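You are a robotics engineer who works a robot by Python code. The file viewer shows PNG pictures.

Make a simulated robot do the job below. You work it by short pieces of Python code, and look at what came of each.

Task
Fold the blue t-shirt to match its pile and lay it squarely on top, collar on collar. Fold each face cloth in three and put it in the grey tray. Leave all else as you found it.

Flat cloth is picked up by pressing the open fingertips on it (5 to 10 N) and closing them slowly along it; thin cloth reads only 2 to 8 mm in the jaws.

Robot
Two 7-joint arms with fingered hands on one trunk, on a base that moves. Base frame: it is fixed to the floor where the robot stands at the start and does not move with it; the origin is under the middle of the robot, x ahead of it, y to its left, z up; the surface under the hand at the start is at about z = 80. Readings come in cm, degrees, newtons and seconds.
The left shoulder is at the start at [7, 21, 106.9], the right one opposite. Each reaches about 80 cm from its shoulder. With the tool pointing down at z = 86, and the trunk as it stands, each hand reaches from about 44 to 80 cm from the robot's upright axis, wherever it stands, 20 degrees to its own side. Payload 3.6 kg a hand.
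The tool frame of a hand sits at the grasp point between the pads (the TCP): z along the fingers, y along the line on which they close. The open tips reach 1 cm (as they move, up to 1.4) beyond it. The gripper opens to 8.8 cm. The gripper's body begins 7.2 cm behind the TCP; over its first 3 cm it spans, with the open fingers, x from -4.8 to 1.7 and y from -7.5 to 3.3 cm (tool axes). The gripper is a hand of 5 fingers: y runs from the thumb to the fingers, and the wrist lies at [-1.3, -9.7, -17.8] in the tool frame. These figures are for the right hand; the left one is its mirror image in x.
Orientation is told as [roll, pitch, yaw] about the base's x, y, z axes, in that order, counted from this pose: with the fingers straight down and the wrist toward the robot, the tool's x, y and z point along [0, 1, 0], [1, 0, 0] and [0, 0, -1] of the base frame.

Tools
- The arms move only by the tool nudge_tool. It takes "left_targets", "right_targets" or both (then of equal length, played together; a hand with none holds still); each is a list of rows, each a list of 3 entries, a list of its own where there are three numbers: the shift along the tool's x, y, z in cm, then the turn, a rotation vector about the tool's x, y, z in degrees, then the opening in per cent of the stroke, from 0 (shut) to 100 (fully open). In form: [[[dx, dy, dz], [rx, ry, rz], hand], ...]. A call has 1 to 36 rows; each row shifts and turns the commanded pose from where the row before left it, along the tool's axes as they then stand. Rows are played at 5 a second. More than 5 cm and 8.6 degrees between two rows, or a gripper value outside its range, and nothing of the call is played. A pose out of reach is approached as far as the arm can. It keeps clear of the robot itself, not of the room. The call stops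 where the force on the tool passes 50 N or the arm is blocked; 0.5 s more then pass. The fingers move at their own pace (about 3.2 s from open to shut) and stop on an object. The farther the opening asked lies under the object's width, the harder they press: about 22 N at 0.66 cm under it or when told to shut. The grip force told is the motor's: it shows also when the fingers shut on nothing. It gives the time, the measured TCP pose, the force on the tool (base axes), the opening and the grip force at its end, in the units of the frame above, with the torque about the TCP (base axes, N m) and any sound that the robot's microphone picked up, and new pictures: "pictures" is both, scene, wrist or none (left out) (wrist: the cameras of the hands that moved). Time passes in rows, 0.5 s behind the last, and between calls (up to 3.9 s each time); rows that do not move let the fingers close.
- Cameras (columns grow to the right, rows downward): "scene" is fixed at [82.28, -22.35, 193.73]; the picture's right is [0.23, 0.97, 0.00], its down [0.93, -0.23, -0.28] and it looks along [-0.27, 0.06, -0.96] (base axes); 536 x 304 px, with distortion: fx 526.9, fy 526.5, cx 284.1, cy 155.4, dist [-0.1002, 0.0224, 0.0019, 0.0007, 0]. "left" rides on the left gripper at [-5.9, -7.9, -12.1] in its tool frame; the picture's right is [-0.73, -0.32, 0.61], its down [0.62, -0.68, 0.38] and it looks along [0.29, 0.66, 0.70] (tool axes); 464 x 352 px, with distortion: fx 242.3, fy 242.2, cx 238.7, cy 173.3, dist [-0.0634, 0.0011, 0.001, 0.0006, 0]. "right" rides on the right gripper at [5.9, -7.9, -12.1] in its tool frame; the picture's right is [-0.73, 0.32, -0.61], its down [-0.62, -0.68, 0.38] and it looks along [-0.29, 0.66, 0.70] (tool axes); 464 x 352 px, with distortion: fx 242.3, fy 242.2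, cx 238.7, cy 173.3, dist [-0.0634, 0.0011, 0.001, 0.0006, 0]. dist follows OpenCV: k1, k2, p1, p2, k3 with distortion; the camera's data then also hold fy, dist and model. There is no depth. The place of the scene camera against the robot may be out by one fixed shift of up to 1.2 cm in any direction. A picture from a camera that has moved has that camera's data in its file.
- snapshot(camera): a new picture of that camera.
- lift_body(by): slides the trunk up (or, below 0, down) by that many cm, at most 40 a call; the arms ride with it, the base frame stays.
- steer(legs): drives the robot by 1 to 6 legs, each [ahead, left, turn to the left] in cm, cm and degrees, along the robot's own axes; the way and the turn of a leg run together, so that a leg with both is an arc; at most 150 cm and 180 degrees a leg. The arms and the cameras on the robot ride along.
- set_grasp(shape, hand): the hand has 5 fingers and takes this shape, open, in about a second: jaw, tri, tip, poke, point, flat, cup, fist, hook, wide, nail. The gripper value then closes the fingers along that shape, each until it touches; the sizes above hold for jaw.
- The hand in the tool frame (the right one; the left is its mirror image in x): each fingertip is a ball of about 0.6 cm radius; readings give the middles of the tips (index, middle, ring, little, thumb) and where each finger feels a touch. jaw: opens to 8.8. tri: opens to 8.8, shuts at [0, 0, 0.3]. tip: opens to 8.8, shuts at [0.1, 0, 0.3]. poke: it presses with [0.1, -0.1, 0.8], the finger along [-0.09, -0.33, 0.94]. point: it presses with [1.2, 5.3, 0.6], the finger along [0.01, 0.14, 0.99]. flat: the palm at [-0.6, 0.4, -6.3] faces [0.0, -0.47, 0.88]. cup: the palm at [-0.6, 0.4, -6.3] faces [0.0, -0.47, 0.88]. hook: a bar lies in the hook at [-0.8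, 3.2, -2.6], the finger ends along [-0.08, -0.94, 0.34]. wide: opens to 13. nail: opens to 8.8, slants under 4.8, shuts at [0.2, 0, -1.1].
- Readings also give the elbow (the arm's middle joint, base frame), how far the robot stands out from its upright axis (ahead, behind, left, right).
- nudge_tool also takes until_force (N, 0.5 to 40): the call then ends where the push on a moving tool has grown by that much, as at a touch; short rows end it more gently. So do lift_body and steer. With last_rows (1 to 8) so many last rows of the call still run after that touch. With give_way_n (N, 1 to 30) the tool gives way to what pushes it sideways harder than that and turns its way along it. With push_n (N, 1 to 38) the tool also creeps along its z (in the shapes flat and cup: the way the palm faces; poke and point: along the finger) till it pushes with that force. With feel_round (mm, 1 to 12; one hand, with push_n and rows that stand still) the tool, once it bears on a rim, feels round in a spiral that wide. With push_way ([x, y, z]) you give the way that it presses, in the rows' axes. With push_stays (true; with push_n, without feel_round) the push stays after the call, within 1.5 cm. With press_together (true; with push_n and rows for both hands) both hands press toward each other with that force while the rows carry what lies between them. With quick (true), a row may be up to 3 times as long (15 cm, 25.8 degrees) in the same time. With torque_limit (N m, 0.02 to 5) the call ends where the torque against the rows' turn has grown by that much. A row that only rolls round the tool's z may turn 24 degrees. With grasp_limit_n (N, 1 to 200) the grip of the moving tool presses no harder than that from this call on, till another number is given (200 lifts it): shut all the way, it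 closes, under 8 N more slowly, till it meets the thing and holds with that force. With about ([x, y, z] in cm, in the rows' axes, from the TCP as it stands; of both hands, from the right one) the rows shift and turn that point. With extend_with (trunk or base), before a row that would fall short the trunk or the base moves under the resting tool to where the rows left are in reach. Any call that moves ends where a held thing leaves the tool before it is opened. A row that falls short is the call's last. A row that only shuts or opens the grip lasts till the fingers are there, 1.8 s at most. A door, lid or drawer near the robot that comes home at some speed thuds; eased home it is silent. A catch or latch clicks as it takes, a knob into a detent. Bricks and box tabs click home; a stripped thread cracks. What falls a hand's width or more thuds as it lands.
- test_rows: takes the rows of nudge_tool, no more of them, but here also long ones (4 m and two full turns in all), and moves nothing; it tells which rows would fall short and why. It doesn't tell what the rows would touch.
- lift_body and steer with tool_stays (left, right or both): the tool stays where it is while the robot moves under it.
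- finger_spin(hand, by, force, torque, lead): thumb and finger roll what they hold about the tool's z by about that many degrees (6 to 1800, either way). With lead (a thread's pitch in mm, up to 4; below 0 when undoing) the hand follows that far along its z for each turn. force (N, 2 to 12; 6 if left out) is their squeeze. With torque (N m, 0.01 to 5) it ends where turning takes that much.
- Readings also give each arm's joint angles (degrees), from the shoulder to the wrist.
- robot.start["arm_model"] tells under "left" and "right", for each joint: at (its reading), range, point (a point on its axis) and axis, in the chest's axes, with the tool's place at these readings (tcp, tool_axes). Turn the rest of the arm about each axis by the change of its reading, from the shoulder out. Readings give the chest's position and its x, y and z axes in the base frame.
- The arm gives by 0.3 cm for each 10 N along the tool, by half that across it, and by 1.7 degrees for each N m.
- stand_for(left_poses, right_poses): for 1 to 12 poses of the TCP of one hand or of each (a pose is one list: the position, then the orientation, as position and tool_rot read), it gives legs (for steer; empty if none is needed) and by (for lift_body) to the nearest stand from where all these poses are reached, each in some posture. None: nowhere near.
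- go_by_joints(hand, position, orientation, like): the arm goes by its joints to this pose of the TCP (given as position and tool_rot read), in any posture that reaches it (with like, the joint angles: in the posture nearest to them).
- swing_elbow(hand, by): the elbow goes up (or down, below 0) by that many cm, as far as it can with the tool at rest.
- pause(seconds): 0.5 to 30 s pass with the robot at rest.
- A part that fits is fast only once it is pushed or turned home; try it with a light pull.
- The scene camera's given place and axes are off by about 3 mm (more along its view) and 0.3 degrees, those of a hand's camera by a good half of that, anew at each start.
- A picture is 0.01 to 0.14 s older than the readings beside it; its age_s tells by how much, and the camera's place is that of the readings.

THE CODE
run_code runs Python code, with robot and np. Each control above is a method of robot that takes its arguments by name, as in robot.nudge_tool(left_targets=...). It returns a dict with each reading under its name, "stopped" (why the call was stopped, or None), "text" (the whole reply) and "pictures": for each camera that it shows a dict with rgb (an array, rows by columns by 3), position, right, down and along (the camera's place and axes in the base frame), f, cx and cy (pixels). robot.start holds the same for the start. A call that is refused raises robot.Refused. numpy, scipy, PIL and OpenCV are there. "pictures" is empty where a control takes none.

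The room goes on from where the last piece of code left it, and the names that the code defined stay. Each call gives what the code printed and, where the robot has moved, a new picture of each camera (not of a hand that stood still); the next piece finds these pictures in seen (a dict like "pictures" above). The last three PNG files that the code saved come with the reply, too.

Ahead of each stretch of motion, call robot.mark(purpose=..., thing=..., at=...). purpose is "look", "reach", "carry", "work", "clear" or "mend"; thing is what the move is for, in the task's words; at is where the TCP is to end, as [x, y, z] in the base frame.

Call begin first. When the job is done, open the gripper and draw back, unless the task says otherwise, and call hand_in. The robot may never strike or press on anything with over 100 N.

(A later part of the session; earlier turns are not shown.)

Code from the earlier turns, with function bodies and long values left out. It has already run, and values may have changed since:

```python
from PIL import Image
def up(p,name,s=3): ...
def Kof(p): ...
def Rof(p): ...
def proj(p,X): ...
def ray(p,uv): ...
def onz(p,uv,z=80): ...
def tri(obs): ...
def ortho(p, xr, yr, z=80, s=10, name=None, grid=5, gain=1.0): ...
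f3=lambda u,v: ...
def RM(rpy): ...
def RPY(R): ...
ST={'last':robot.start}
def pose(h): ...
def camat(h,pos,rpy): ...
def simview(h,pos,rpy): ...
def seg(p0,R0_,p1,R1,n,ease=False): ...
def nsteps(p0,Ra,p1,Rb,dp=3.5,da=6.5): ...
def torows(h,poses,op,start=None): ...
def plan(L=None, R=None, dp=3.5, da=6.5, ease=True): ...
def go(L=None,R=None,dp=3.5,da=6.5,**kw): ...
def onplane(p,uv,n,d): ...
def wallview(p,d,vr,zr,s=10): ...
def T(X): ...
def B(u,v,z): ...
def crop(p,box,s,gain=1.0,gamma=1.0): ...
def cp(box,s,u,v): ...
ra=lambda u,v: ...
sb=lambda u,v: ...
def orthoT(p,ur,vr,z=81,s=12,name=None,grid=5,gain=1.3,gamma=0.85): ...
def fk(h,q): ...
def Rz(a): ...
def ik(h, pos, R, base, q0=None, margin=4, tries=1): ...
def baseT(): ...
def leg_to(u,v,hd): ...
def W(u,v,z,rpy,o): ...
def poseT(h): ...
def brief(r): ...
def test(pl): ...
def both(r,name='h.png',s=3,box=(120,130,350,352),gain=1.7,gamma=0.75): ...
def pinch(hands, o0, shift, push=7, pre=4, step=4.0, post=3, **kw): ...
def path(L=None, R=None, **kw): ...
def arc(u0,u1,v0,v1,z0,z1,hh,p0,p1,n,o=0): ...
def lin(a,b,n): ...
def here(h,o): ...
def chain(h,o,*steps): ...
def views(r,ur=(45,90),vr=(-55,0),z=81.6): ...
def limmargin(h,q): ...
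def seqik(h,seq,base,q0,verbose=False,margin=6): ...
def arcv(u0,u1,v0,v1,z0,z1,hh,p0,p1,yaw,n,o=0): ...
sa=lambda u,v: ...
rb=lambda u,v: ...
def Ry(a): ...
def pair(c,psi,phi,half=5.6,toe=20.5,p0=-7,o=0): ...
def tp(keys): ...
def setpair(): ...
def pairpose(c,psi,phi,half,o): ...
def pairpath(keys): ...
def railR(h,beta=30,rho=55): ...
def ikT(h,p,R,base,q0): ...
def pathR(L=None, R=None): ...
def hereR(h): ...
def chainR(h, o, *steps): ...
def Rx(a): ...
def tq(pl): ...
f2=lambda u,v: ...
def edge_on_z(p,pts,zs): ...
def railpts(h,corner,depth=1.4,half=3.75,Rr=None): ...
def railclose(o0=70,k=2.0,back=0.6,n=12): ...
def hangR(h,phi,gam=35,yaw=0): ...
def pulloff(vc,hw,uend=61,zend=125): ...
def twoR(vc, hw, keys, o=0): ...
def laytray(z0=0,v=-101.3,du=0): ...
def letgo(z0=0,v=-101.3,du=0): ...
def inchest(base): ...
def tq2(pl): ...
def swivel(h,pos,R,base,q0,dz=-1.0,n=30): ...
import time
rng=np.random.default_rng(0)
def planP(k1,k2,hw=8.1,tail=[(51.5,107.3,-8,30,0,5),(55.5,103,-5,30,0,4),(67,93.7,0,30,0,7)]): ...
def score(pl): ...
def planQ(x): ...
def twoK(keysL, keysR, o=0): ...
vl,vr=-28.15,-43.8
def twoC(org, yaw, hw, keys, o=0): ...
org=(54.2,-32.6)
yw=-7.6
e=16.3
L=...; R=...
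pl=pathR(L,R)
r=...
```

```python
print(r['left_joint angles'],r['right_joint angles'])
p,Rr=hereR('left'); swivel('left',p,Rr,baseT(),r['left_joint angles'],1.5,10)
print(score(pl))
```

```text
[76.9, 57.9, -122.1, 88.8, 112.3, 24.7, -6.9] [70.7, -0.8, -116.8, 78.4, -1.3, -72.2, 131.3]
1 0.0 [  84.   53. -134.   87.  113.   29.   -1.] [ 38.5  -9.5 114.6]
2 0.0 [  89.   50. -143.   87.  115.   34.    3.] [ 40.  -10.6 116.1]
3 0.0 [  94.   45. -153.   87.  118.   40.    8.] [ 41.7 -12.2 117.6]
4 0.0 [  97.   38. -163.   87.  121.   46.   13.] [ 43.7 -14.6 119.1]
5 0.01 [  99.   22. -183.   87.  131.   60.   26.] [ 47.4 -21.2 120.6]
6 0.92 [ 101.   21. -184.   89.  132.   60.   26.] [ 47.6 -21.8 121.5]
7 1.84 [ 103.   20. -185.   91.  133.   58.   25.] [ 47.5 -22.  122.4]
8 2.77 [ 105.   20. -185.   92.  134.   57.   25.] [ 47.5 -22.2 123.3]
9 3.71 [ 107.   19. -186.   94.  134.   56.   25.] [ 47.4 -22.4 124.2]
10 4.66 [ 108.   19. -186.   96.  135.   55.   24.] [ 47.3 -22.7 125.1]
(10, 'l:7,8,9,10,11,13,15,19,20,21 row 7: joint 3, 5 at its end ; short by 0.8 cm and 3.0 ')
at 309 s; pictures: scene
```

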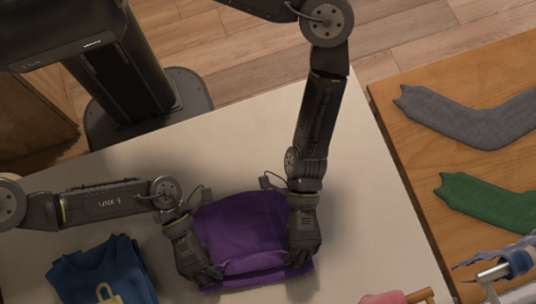

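```python
def brushL(x,e=16.3):
    p1,t1,y1,p2,t2,y2,p3,t3,y3=x
    Q=Rz(yw); st=[]
    for (s_,z,p,t,y,o,n,tt) in [(e-0.4,83.2,(p1-60)/3,(t1+36)/3,y1/3,18,2,7.75),(e-2.4,83.1,p1,t1,y1,38,4,7.75),(e-6.7,82.8,p2,t2,y2,45,5,7.75),(e-11,82.8,p3,t3,y3,45,5,7.75),(1.9,89,0,0,0,45,5,9.4)]:
        q=np.array([org[0],org[1],0])+Q@np.array([s_,tt,0]); q[2]=z
        st.append((q,Rz(yw+y)@hangR('left',p,t),o,n))
    return chainR('left',0,*st)
x0=np.array([-10,10,0,0,4,0,2,0,0.]); res=[]; t0=time.time()
for it in range(120):
    sc=rng.uniform(0.3,1.2); x=x0+sc*rng.uniform(-1,1,9)*[8,12,14,8,12,14,5,8,10]
    n,s_=score(pathR(brushL(x),R)); res.append((n,round(float(np.linalg.norm(x-x0))),x.round(0),s_))
    if time.time()-t0>90: break
res.sort(key=lambda a:a[:2]); print(len(res),sum(a[0]==0 for a in res))
for a in res[:20]: print(a)
```

```text
120 8
(0, 16, array([-12.,  18.,  -7.,   3.,   5.,  -2.,   4.,  -8.,  -7.]), 'OK')
(0, 16, array([-11.,  21.,  -5.,   2.,  -3.,  -1.,  -1.,   4.,  -6.]), 'OK')
(0, 17, array([-13.,  17.,  -9.,   2.,  10.,   9.,   2.,  -1.,  -7.]), 'OK')
(0, 19, array([-11.,  21.,  -5.,   4.,  -1.,   8.,  -3.,  -6.,  -5.]), 'OK')
(0, 20, array([ -3.,  16., -10.,   7.,  12.,  -2.,   1.,  -7.,  -5.]), 'OK')
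(0, 21, array([ -8.,  20., -13.,  -8.,  13.,  -2.,   3.,  -4.,  -2.]), 'OK')
(0, 21, array([-16.,  21., -13.,   7.,  -1.,  -1.,   2.,  -3.,  -5.]), 'OK')
(0, 25, array([-17.,  17., -15.,  -5.,  14.,  -5.,   7.,   8.,   7.]), 'OK')
(2, 23, array([ -7.,   6.,  13.,   6.,  14., -13.,  -0.,   5.,  -5.]), 'l:5,6 row 5: joint 3, 5 at its end ; short by 0.5 cm and 5.0 ')
(4, 16, array([-15.,  14.,   6.,   5.,  -4.,   6.,   1.,   2.,   6.]), 'l:8,9,10,11 row 8: joint 3, 5 at its end ; short by 0.8 cm and 5.0 ')
(4, 17, array([-12.,   8.,  -7.,   6.,  -5.,  -4.,   4.,   8.,   7.]), 'l:8,9,10,11 row 8: joint 3, 5 at its end ; short by 0.8 cm and 4.0 ')
(5, 7, array([-15.,  10.,  -2.,   4.,   2.,   3.,   2.,  -2.,  -0.]), 'l:8,9,10,11,21 row 8: joint 3, 5 at its end ; short by 0.9 cm and 5.0 ')
(5, 12, array([-13.,  14.,   2.,   0.,  -3.,   8.,  -1.,   0.,  -1.]), 'l:8,9,10,11,21 row 8: joint 3, 5 at its end ; short by 0.8 cm and 4.0 ')
(5, 13, array([-7., 12., -7.,  2., -5.,  3.,  3., -2., -5.]), 'l:7,8,9,10,11 row 7: joint 3, 5 at its end ; short by 0.5 cm and 3.0 ')
(5, 17, array([-14.,  10.,  -7.,   2.,  -0.,  12.,  -1.,   1.,  -5.]), 'l:8,9,10,11,21 row 8: joint 3, 5 at its end ; short by 0.8 cm and 5.0 ')
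(5, 22, array([-16.,  19.,   0.,   7.,  13.,  12.,  -1.,   5.,   7.]), 'l:9,10,11,20,21 row 9: joint 3, 5 at its end ; short by 1.0 cm and 6.0 ')
(5, 23, array([-16.,  20.,  -3.,   7.,  -6.,  14.,  -2.,   4.,   4.]), 'l:8,9,10,11,16 row 8: joint 3, 5 at its end ; short by 0.5 cm and 5.0 ')
(5, 26, array([-16.,  21., -11.,  -4.,  17., -14.,   6.,  -6.,   0.]), 'l:12,13,14,15,16 row 12: joint 3 at its end ; short by 0.4 cm and 3.0 ')
(5, 28, array([-18.,  -3.,  -9.,  -7.,  12., -12.,   0.,  -9.,  10.]), 'l:12,13,14,15,16 row 12: joint 3, 5 at its end ; short by 0.6 cm and 5.0 ')
(6, 7, array([-12.,  13.,  -1.,   3.,   3.,   5.,   3.,  -1.,   0.]), 'l:8,9,10,11,20,21 row 8: joint 3, 5 at its end ; short by 0.8 cm and 4.0 ')
at 309 s; pictures: scene
```

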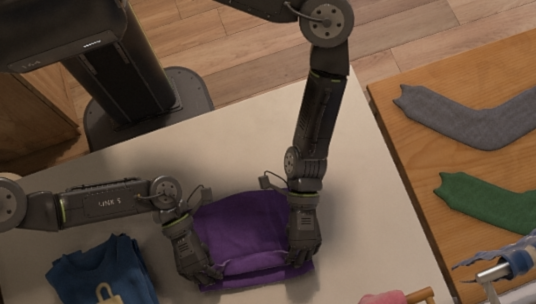

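```python
x=np.array([-10,19,-8,0,6,-4,2,0,-2.])
oks=[score(pathR(brushL(x+(rng.uniform(-2,2,9) if i else 0)),R))[0] for i in range(8)]; print(oks)
if oks[0]==0 and sum(o==0 for o in oks)>=6:
    pl=pathR(brushL(x),R)
    robot.mark(purpose='work',thing='purple face cloth',at=list(B(*R[-1][0])))
    r=brief(robot.nudge_tool(**pl,pictures='both'))
    print(r['left_joint angles'],r['right_joint angles'])
    both(r,box=(0,0,464,352),s=2,gain=1.4)
    orthoT(r['pictures']['scene'],(45,85),(-58,-14),z=81,s=20,name='o.png')
```

```text
[0, 0, 0, 9, 0, 0, 0, 0]
t 314.8 stopped: None base (12.33, -54.13, 0.3, 118.62)
  left [ 57.31 -23.67  88.98] [-0.2  0.  -7.8] F [-0.13 -0.29  0.1 ] open 3.82 grip 0.1 elbow [ 27.  -3. 118.]
  right [ 54.9  -42.35  88.98] [-0.2  0.2 -7.5] F [-0.46  0.35  0.2 ] open 3.82 grip 0.0 elbow [ 49. -68. 120.]
   left joints allow a turn about the tool's z of: [20.0, -120.0] | right joints allow a turn about the tool's z of: [30.0, -90.0]
[92.0, 80.2, -116.5, 124.9, 42.7, -44.4, 57.8] [96.1, -8.6, -116.6, 99.3, 58.1, -80.7, 125.0]
at 315 s; pictures: scene, right, left, h.png, o.png
```

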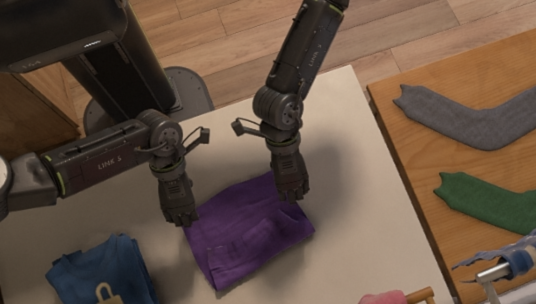

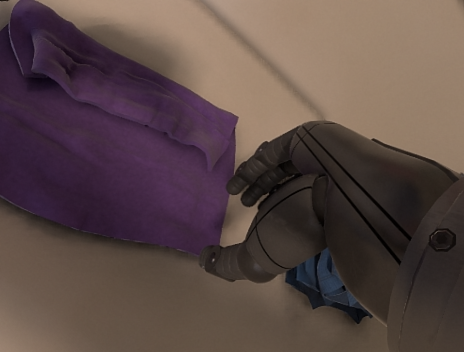

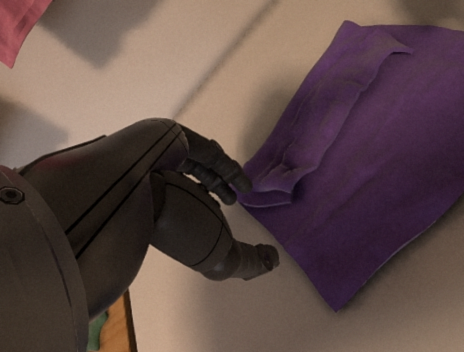

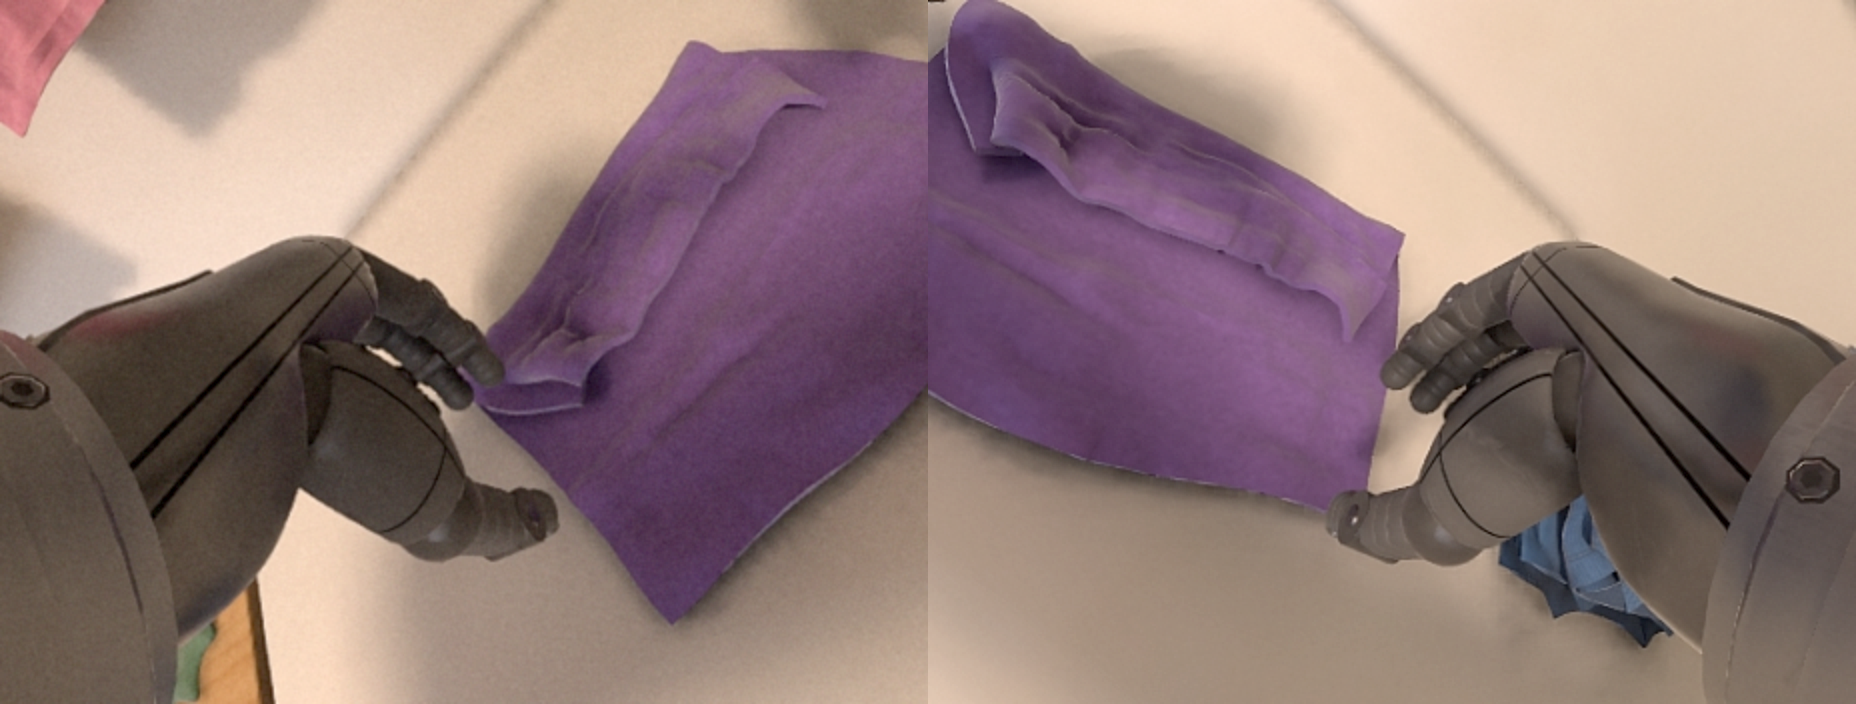

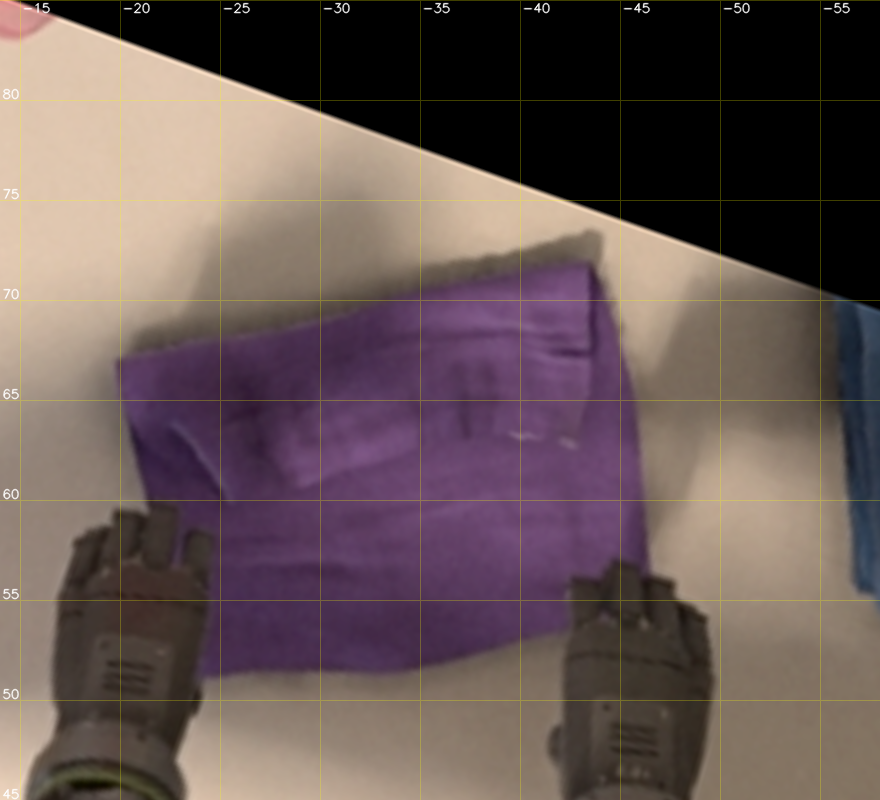

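```python
P={c:robot.snapshot(camera=c)['pictures'][c] for c in('left','right','scene')}
Image.fromarray(crop(P['left'],(215,10,464,325),4,1.9,0.75)).save('a.png')
Image.fromarray(crop(P['right'],(0,0,260,270),4,1.6,0.75)).save('b.png')
Image.fromarray(crop(P['scene'],(165,160,330,304),7,1.8,0.75)).save('c.png')
```

```text
at 315 s; pictures: a.png, b.png, c.png
```

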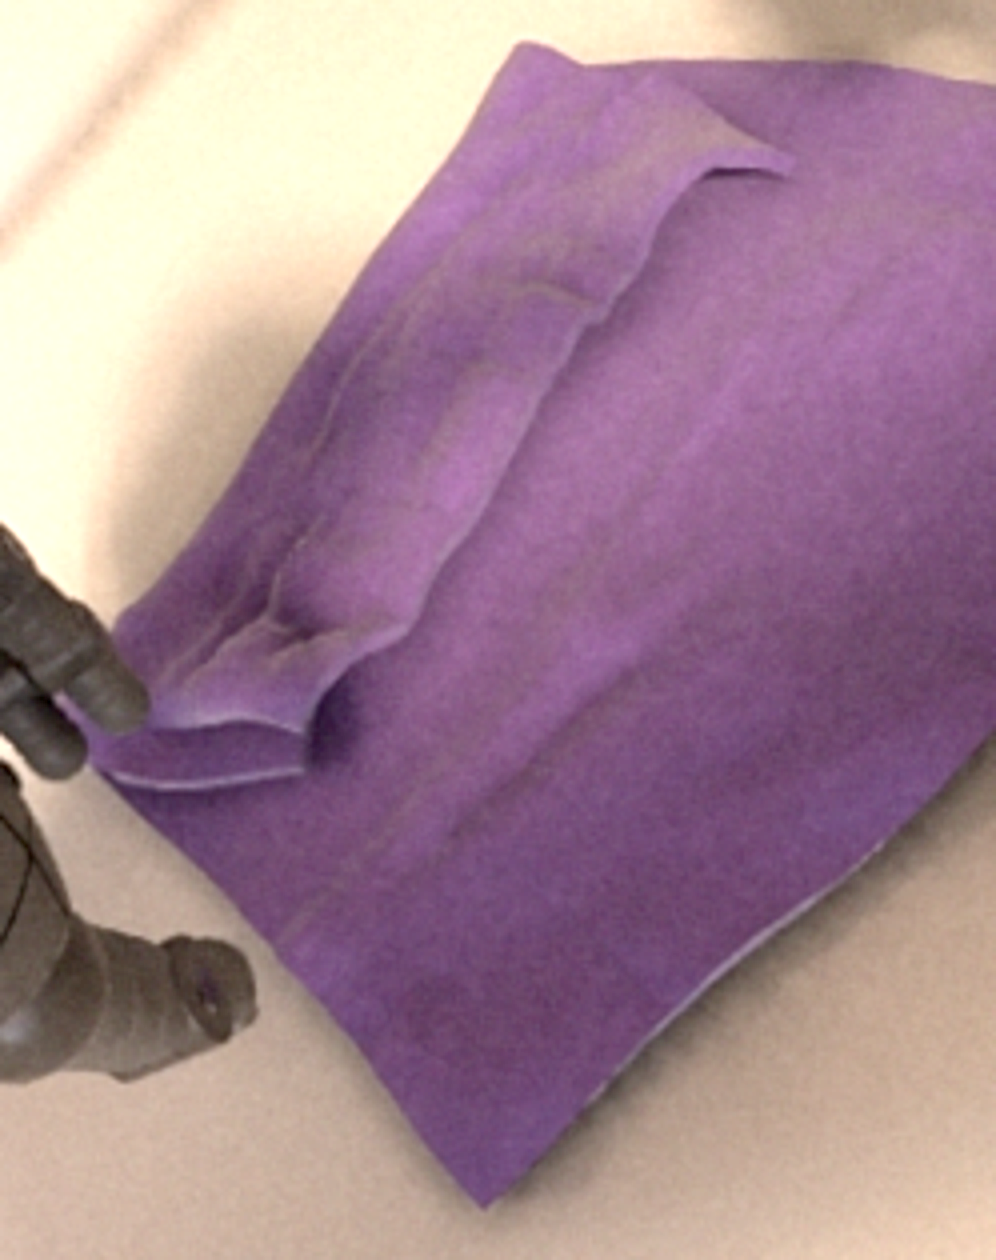

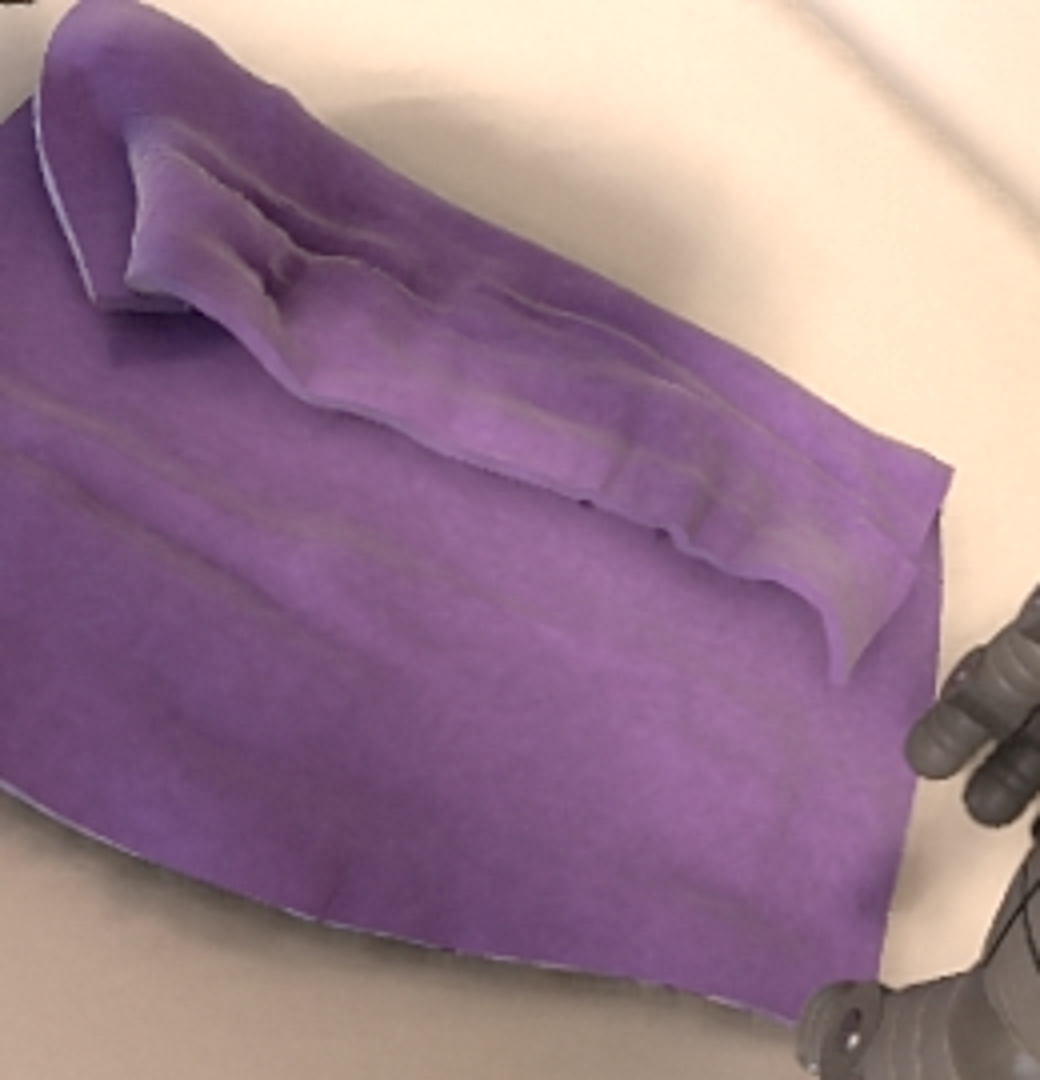

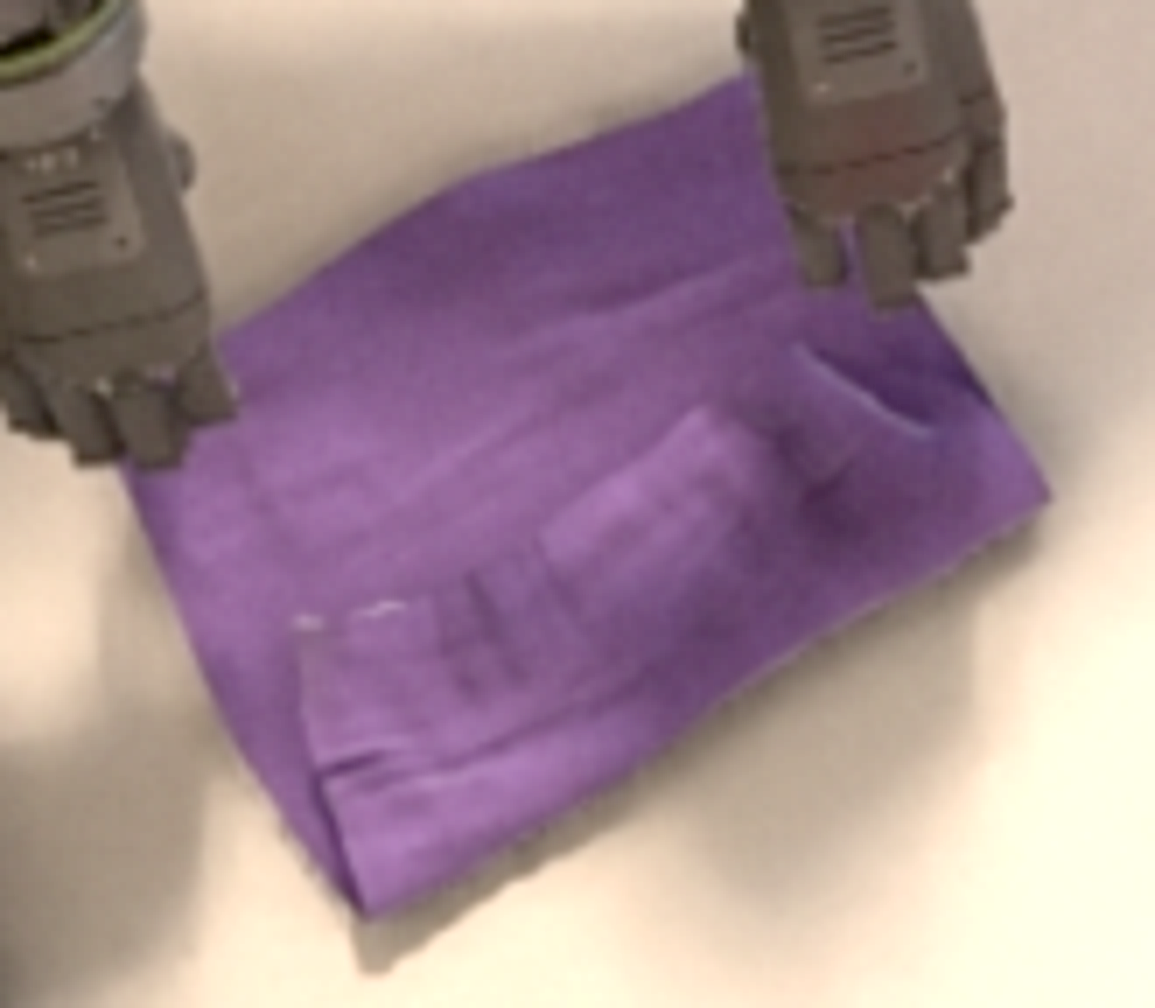

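```python
fa=lambda X,Y:(215+(X+.5)/4-.5,10+(Y+.5)/4-.5); fb=lambda X,Y:((X+.5)/4-.5,(Y+.5)/4-.5); fc=lambda X,Y:(165+(X+.5)/7-.5,160+(Y+.5)/7-.5)
for nm,a,b in [('flap L corner',(303,772),(97,303)),('ridge top edge',(305,735),(130,282)),('ridge base',(405,632),(305,395)),('flap R corner',(793,168),(840,683)),('fold R',(528,43),(953,468)),('ridge back',(160,728),(128,135)),('wrinkle',(600,315),(585,503)),('dimple',(275,622),(290,262))]:
    X,e=tri([(P['left'],fa(*a)),(P['right'],fb(*b))]); print(nm,T(X),e)
print('tail L',T(onz(P['left'],fa(487,1208),80.5)[0]))
for a in [(590,1105),(720,975),(880,845),(990,725),(280,950),(100,770)]: print(a,T(onz(P['left'],fa(*a),80.6)[0]))
for b in [(5,785),(300,912),(600,970),(800,1022),(880,975),(935,700)]: print(b,T(onz(P['right'],fb(*b),80.6)[0]))
A=orthoT(P['left'],(45,78),(-52,-16),z=81,s=22,name='o1.png',gain=1.7,gamma=.75)
A=orthoT(P['right'],(45,78),(-52,-16),z=81,s=22,name='o2.png',gain=1.5,gamma=.75)
Image.fromarray(np.hstack([np.array(Image.open('o1.png')),np.array(Image.open('o2.png'))])).save('o.png')
```

```text
flap L corner [ 60.27 -25.4   81.99] [0.01, 0.01]
ridge top edge [ 60.08 -26.16  83.39] [0.05, 0.05]
ridge base [ 60.9  -29.22  82.26] [0.04, 0.04]
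flap R corner [ 62.24 -42.14  82.37] [0.06, 0.06]
fold R [ 69.55 -42.23  84.16] [0.09, 0.09]
ridge back [ 63.5  -23.48  82.79] [0.02, 0.02]
wrinkle [ 59.04 -34.97  87.26] [0.25, 0.25]
dimple [ 63.14 -27.32  82.88] [0.03, 0.03]
tail L [ 51.61 -22.56  80.5 ]
(590, 1105) [ 51.87 -25.31  80.6 ]
(720, 975) [ 52.15 -28.61  80.6 ]
(880, 845) [ 52.07 -32.1   80.6 ]
(990, 725) [ 52.31 -34.83  80.6 ]
(280, 950) [ 58.13 -22.12  80.6 ]
(100, 770) [ 65.72 -20.73  80.6 ]
(5, 785) [ 52.23 -29.78  80.6 ]
(300, 912) [ 52.49 -34.78  80.6 ]
(600, 970) [ 53.93 -40.23  80.6 ]
(800, 1022) [ 54.82 -44.95  80.6 ]
(880, 975) [ 56.74 -46.61  80.6 ]
(935, 700) [ 65.12 -45.77  80.6 ]
at 315 s; pictures: o1.png, o2.png, o.png
```

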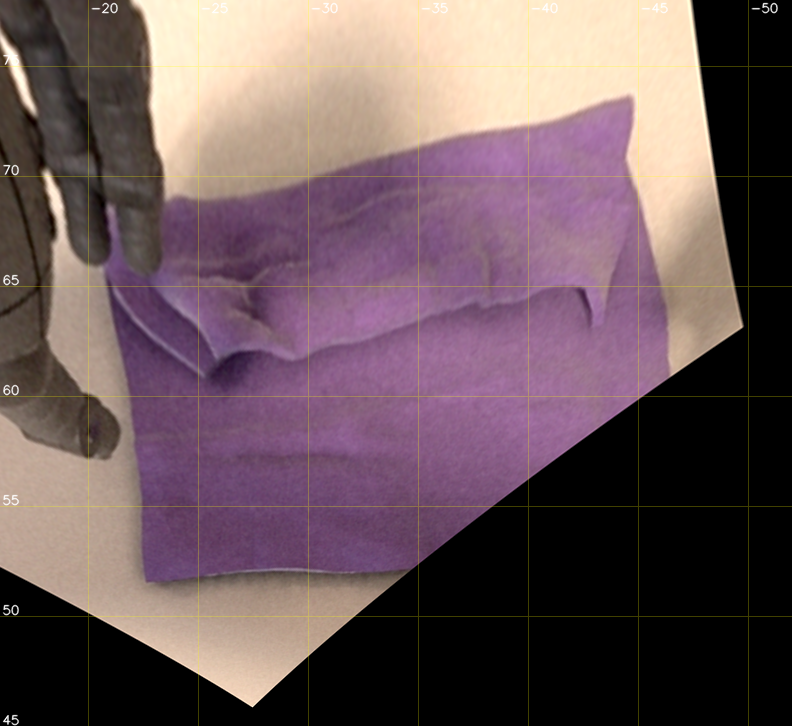

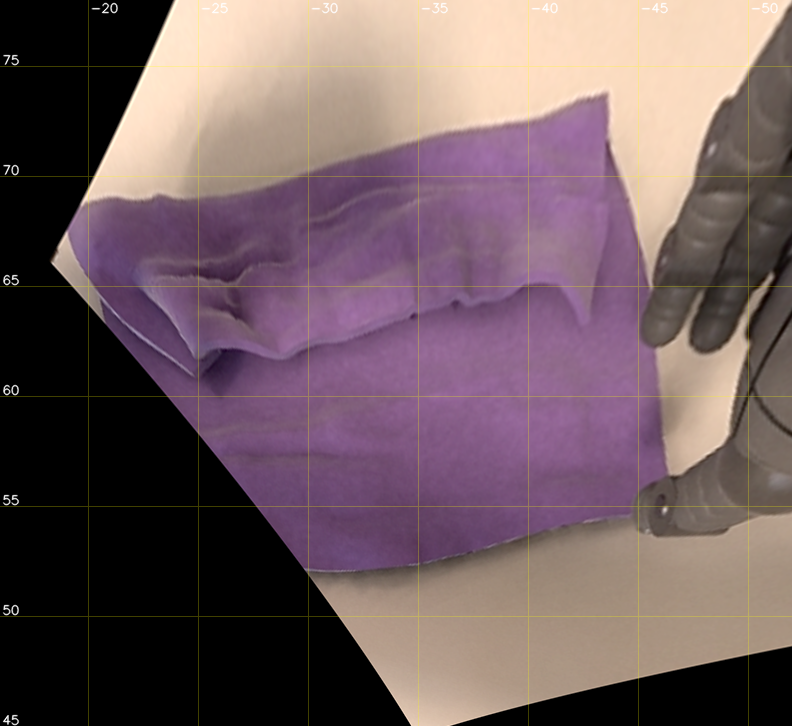

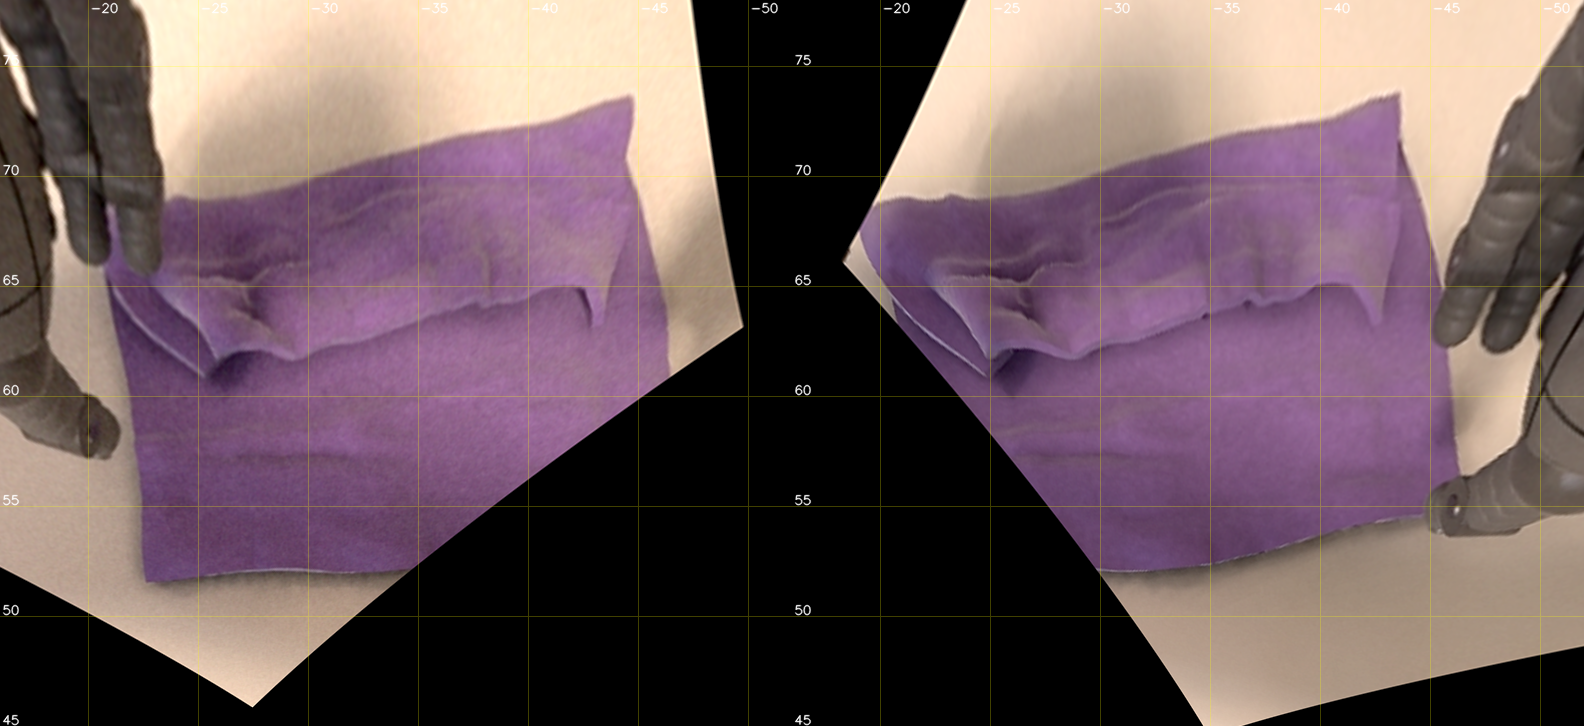

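```python
print(r['left_fingertips']); print(r['right_fingertips'])
def tipsTool(h):
    ft=np.array(ST['last'][h+'_fingertips'],float); p,Rr=pose(h)
    return (ft-p)@Rr if np.linalg.norm(ft[0])>20 else ft
tl,tr=tipsTool('left'),tipsTool('right'); print(tl.round(2)); print(tr.round(2))
RL=hangR('left',0,13,18); RR=hangR('right',0,13,18)
print((tl@RL.T).round(2)); print((tr@RR.T).round(2))
print('cams',RL@[-5.9,-7.9,-12.1],RR@[5.9,-7.9,-12.1])
```

```text
[[-0.45, 2.55, 0.35], [1.03, 2.58, 0.33], [2.33, 2.56, 0.02], [3.56, 2.83, -0.99], [0.05, -2.54, 0.34]]
[[0.53, 2.51, 0.31], [-0.98, 2.59, 0.27], [-2.39, 2.64, 0.02], [-3.58, 2.68, -1.02], [0.04, -2.63, 0.27]]
[[-0.45  2.55  0.35]
 [ 1.03  2.58  0.33]
 [ 2.33  2.56  0.02]
 [ 3.56  2.83 -0.99]
 [ 0.05 -2.54  0.34]]
[[ 0.53  2.51  0.31]
 [-0.98  2.59  0.27]
 [-2.39  2.64  0.02]
 [-3.58  2.68 -1.02]
 [ 0.04 -2.63  0.27]]
[[ 2.27 -1.28 -0.24]
 [ 2.74  0.09 -0.55]
 [ 3.13  1.36 -0.54]
 [ 3.83  2.64  0.16]
 [-2.42  0.76 -0.34]]
[[ 2.21  1.33 -0.18]
 [ 2.74 -0.05 -0.48]
 [ 3.23 -1.39 -0.56]
 [ 3.7  -2.71  0.19]
 [-2.53 -0.72 -0.25]]
cams [-8.44870249 -0.43749553 13.117089  ] [-8.44870249  0.43749553 13.117089  ]
at 315 s; pictures: none, as the robot has not moved
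```

```python
L=chainR('left',45,((59.5,-29.5,86.5),hangR('left',0,11,14),45,4),((59.9,-32.0,82.5),RL,45,4))
R=chainR('right',45,((60.5,-40,86.5),hangR('right',0,11,14),45,4),((62,-39.4,82.9),RR,45,4))
pl=pathR(L,R)
if tq(pl):
    robot.mark(purpose='mend',thing='purple face cloth',at=list(B(59.9,-32,82.3)))
    r=brief(robot.nudge_tool(**pl))
    L=chainR('left',45,((59.9,-32.0,82.3),RL,45,6)); R=chainR('right',45,((62,-39.4,81.3),RR,45,6))
    r=brief(robot.nudge_tool(**pathR(L,R),until_force=4,pictures='both'))
    both(r,box=(0,0,464,352),s=2,gain=1.5)
```

```text
['every row is in reach']
t 316.9 stopped: None base (12.33, -54.13, 0.3, 118.91)
  left [ 59.93 -31.97  82.42] [-12.8   0.  -17.8] F [-0.11 -0.09 -0.6 ] open 3.82 grip 0.0 elbow [ 34.  -7. 115.]
  right [ 62.05 -39.43  82.88] [12.9 -0.2 18.1] F [-0.66  0.38  0.3 ] open 3.82 grip 0.0 elbow [ 50. -73. 113.]
   left joints allow a turn about the tool's z of: [10.0, -170.0] | right joints allow a turn about the tool's z of: [70.0, -100.0]
t 318.8 stopped: stopped in row 6 (right hand): the force on the tool changed by as much as was asked; the commanded pose now lies on the row's line, as far along as the tool got base (12.34, -54.13, 0.3, 118.9)
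  left [ 59.91 -31.94  82.37] [-12.7  -0.1 -17.8] F [ 0.02  0.2  -0.2 ] open 3.82 grip 0.0 elbow [ 34.  -7. 115.]
  right [ 62.02 -39.42  81.79] [12.9 -0.4 18. ] F [0.11 0.09 2.  ] open 3.86 grip 0.0 elbow [ 49. -73. 112.]
   left joints allow a turn about the tool's z of: [10.0, -170.0] | right joints allow a turn about the tool's z of: [70.0, -100.0] | stopped in row 6 (right hand): the force on the tool changed by as much as was asked; the commanded pose now lies on the row's line, as far along as the tool got
at 319 s; pictures: scene, right, left, h.png
```

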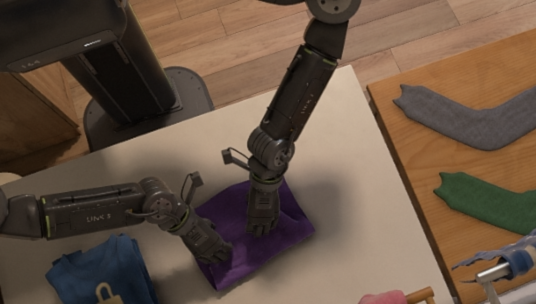

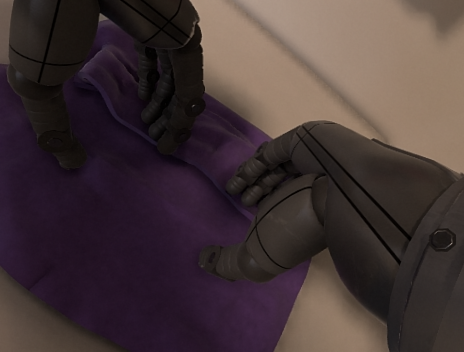

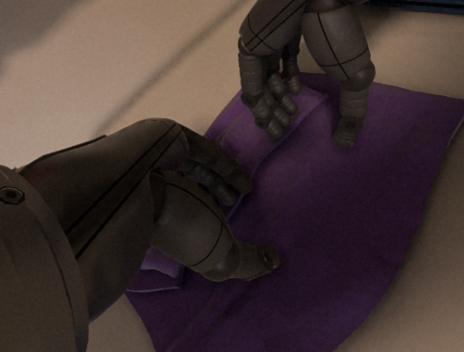

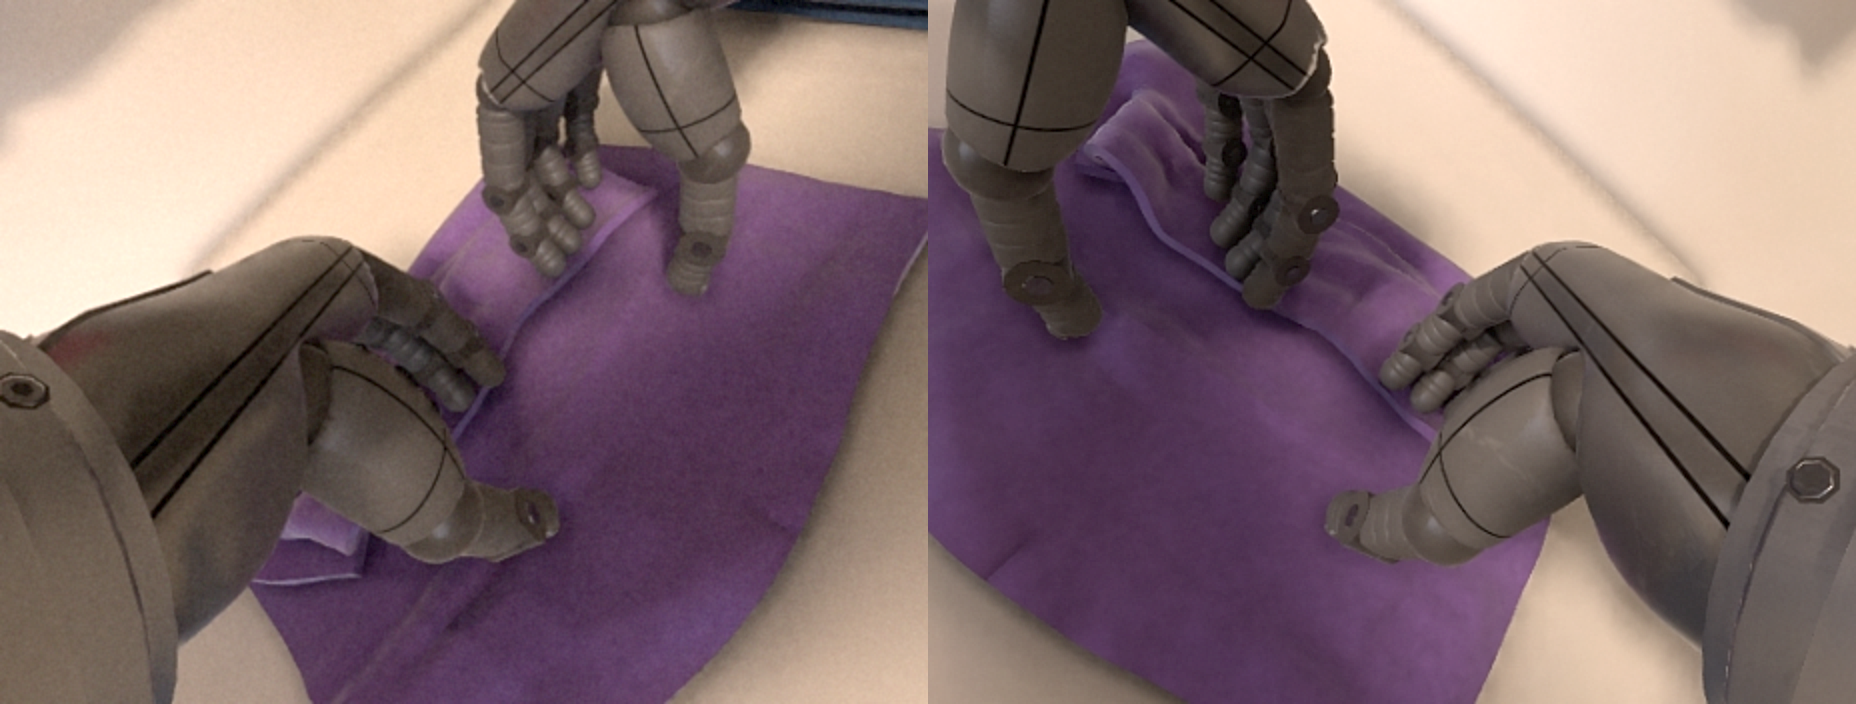

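```python
L=chainR('left',45,((59.8,-31.0,82.25),RL,45,2),((58.8,-26,82.25),RL,45,6),((57.5,-20.6,82.25),RL,45,6),((55.5,-20.0,86.5),hangR('left',0,5,6),45,4))
R=chainR('right',45,((62.0,-39.4,81.62),RR,45,1),((62.0,-39.4,81.62),RR,45,17))
pl=pathR(L,R)
if tq(pl):
    robot.mark(purpose='mend',thing='purple face cloth',at=list(B(55.5,-20,86.5)))
    r=brief(robot.nudge_tool(**pl,pictures='both'))
    both(r,box=(0,0,464,352),s=2,gain=1.7)
    orthoT(r['pictures']['scene'],(45,85),(-58,-14),z=81,s=20,name='o.png',gain=1.6)
```

```text
['every row is in reach']
t 323.6 stopped: None base (12.33, -54.13, 0.3, 118.64)
  left [ 55.51 -20.11  86.46] [-5.2 -0.1 -6.1] F [ 0.08 -0.21 -0.5 ] open 3.84 grip 0.0 elbow [ 24.  -3. 117.]
  right [ 62.   -39.39  81.75] [13.2  0.1 17.9] F [-0.27  0.33  4.7 ] open 3.88 grip 0.1 elbow [ 50. -73. 112.]
   left joints allow a turn about the tool's z of: [10.0, -60.0] | right joints allow a turn about the tool's z of: [70.0, -100.0]
at 324 s; pictures: scene, left, h.png, o.png
```

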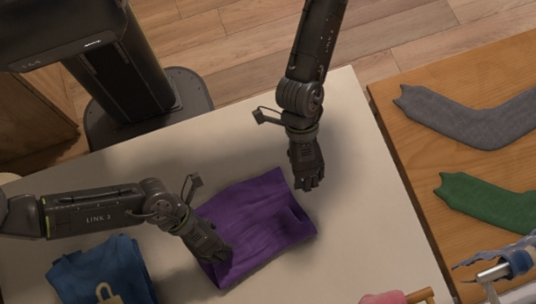

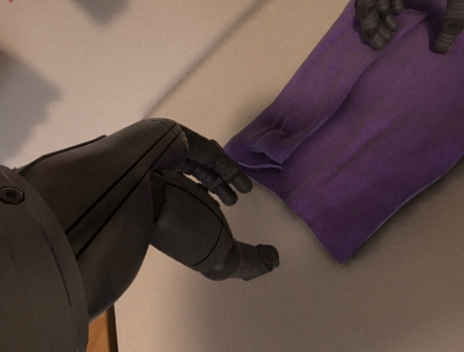

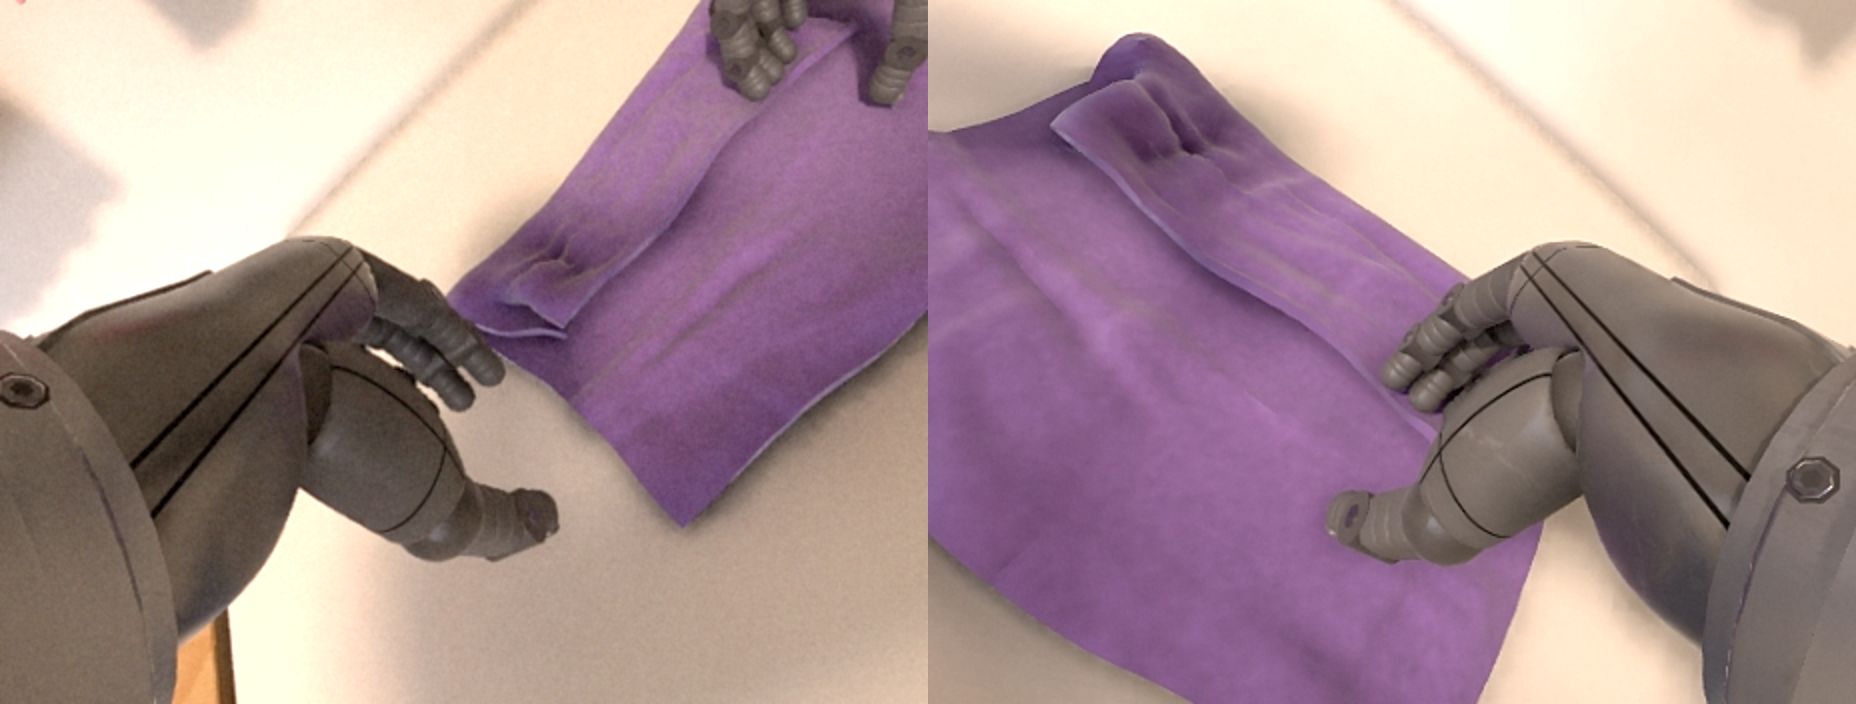

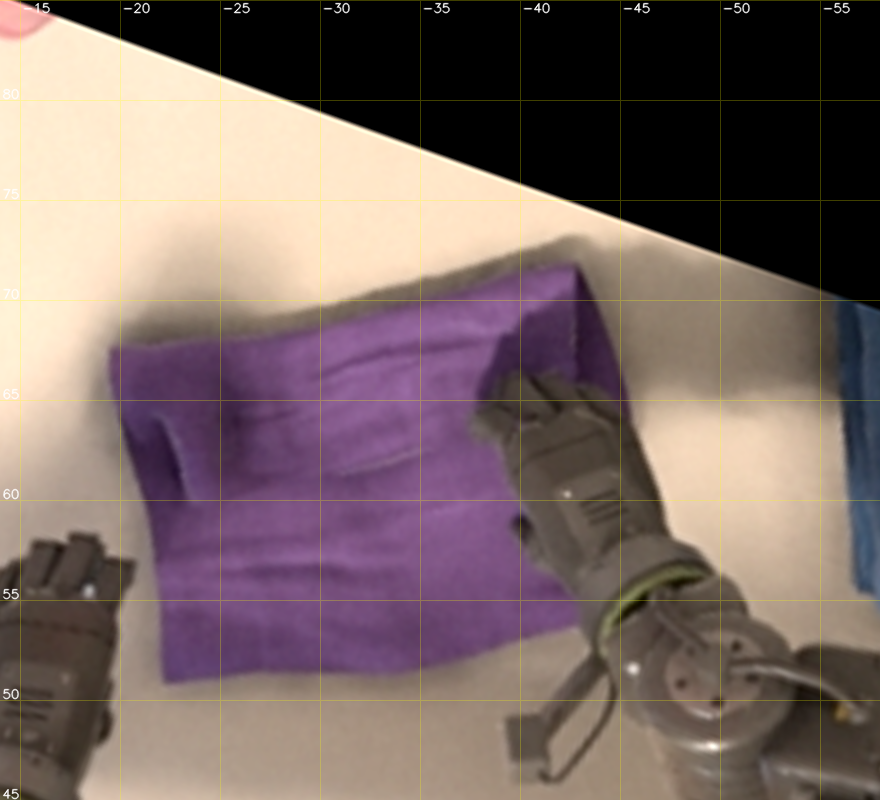

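```python
P={c:robot.snapshot(camera=c)['pictures'][c] for c in('left','right','scene')}
a=crop(P['left'],(215,100,335,200),8,2.1,0.75); b=crop(P['right'],(40,5,160,105),8,1.9,0.75)
Image.fromarray(np.hstack([a,b])).save('a.png')
orthoT(P['left'],(45,78),(-52,-16),z=80.7,s=22,name='o1.png',gain=1.7,gamma=.75)
orthoT(P['right'],(45,78),(-52,-16),z=80.7,s=22,name='o2.png',gain=1.5,gamma=.75)
Image.fromarray(np.hstack([np.array(Image.open('o1.png')),np.array(Image.open('o2.png'))])).save('o.png')
import os; os.remove('o1.png'); os.remove('o2.png')
X,e=tri([(P['left'],f2(567,326)),(P['right'],f2(1052-928,126))]); print(T(X),e)
X,e=tri([(P['left'],f2(510,285)),(P['right'],f2(1130-928,82))]); print(T(X),e)
```

```text
[ 60.47 -24.22  82.32] [0.1, 0.1]
[ 63.82 -23.54  83.04] [0.05, 0.05]
at 324 s; pictures: a.png, o.png
```

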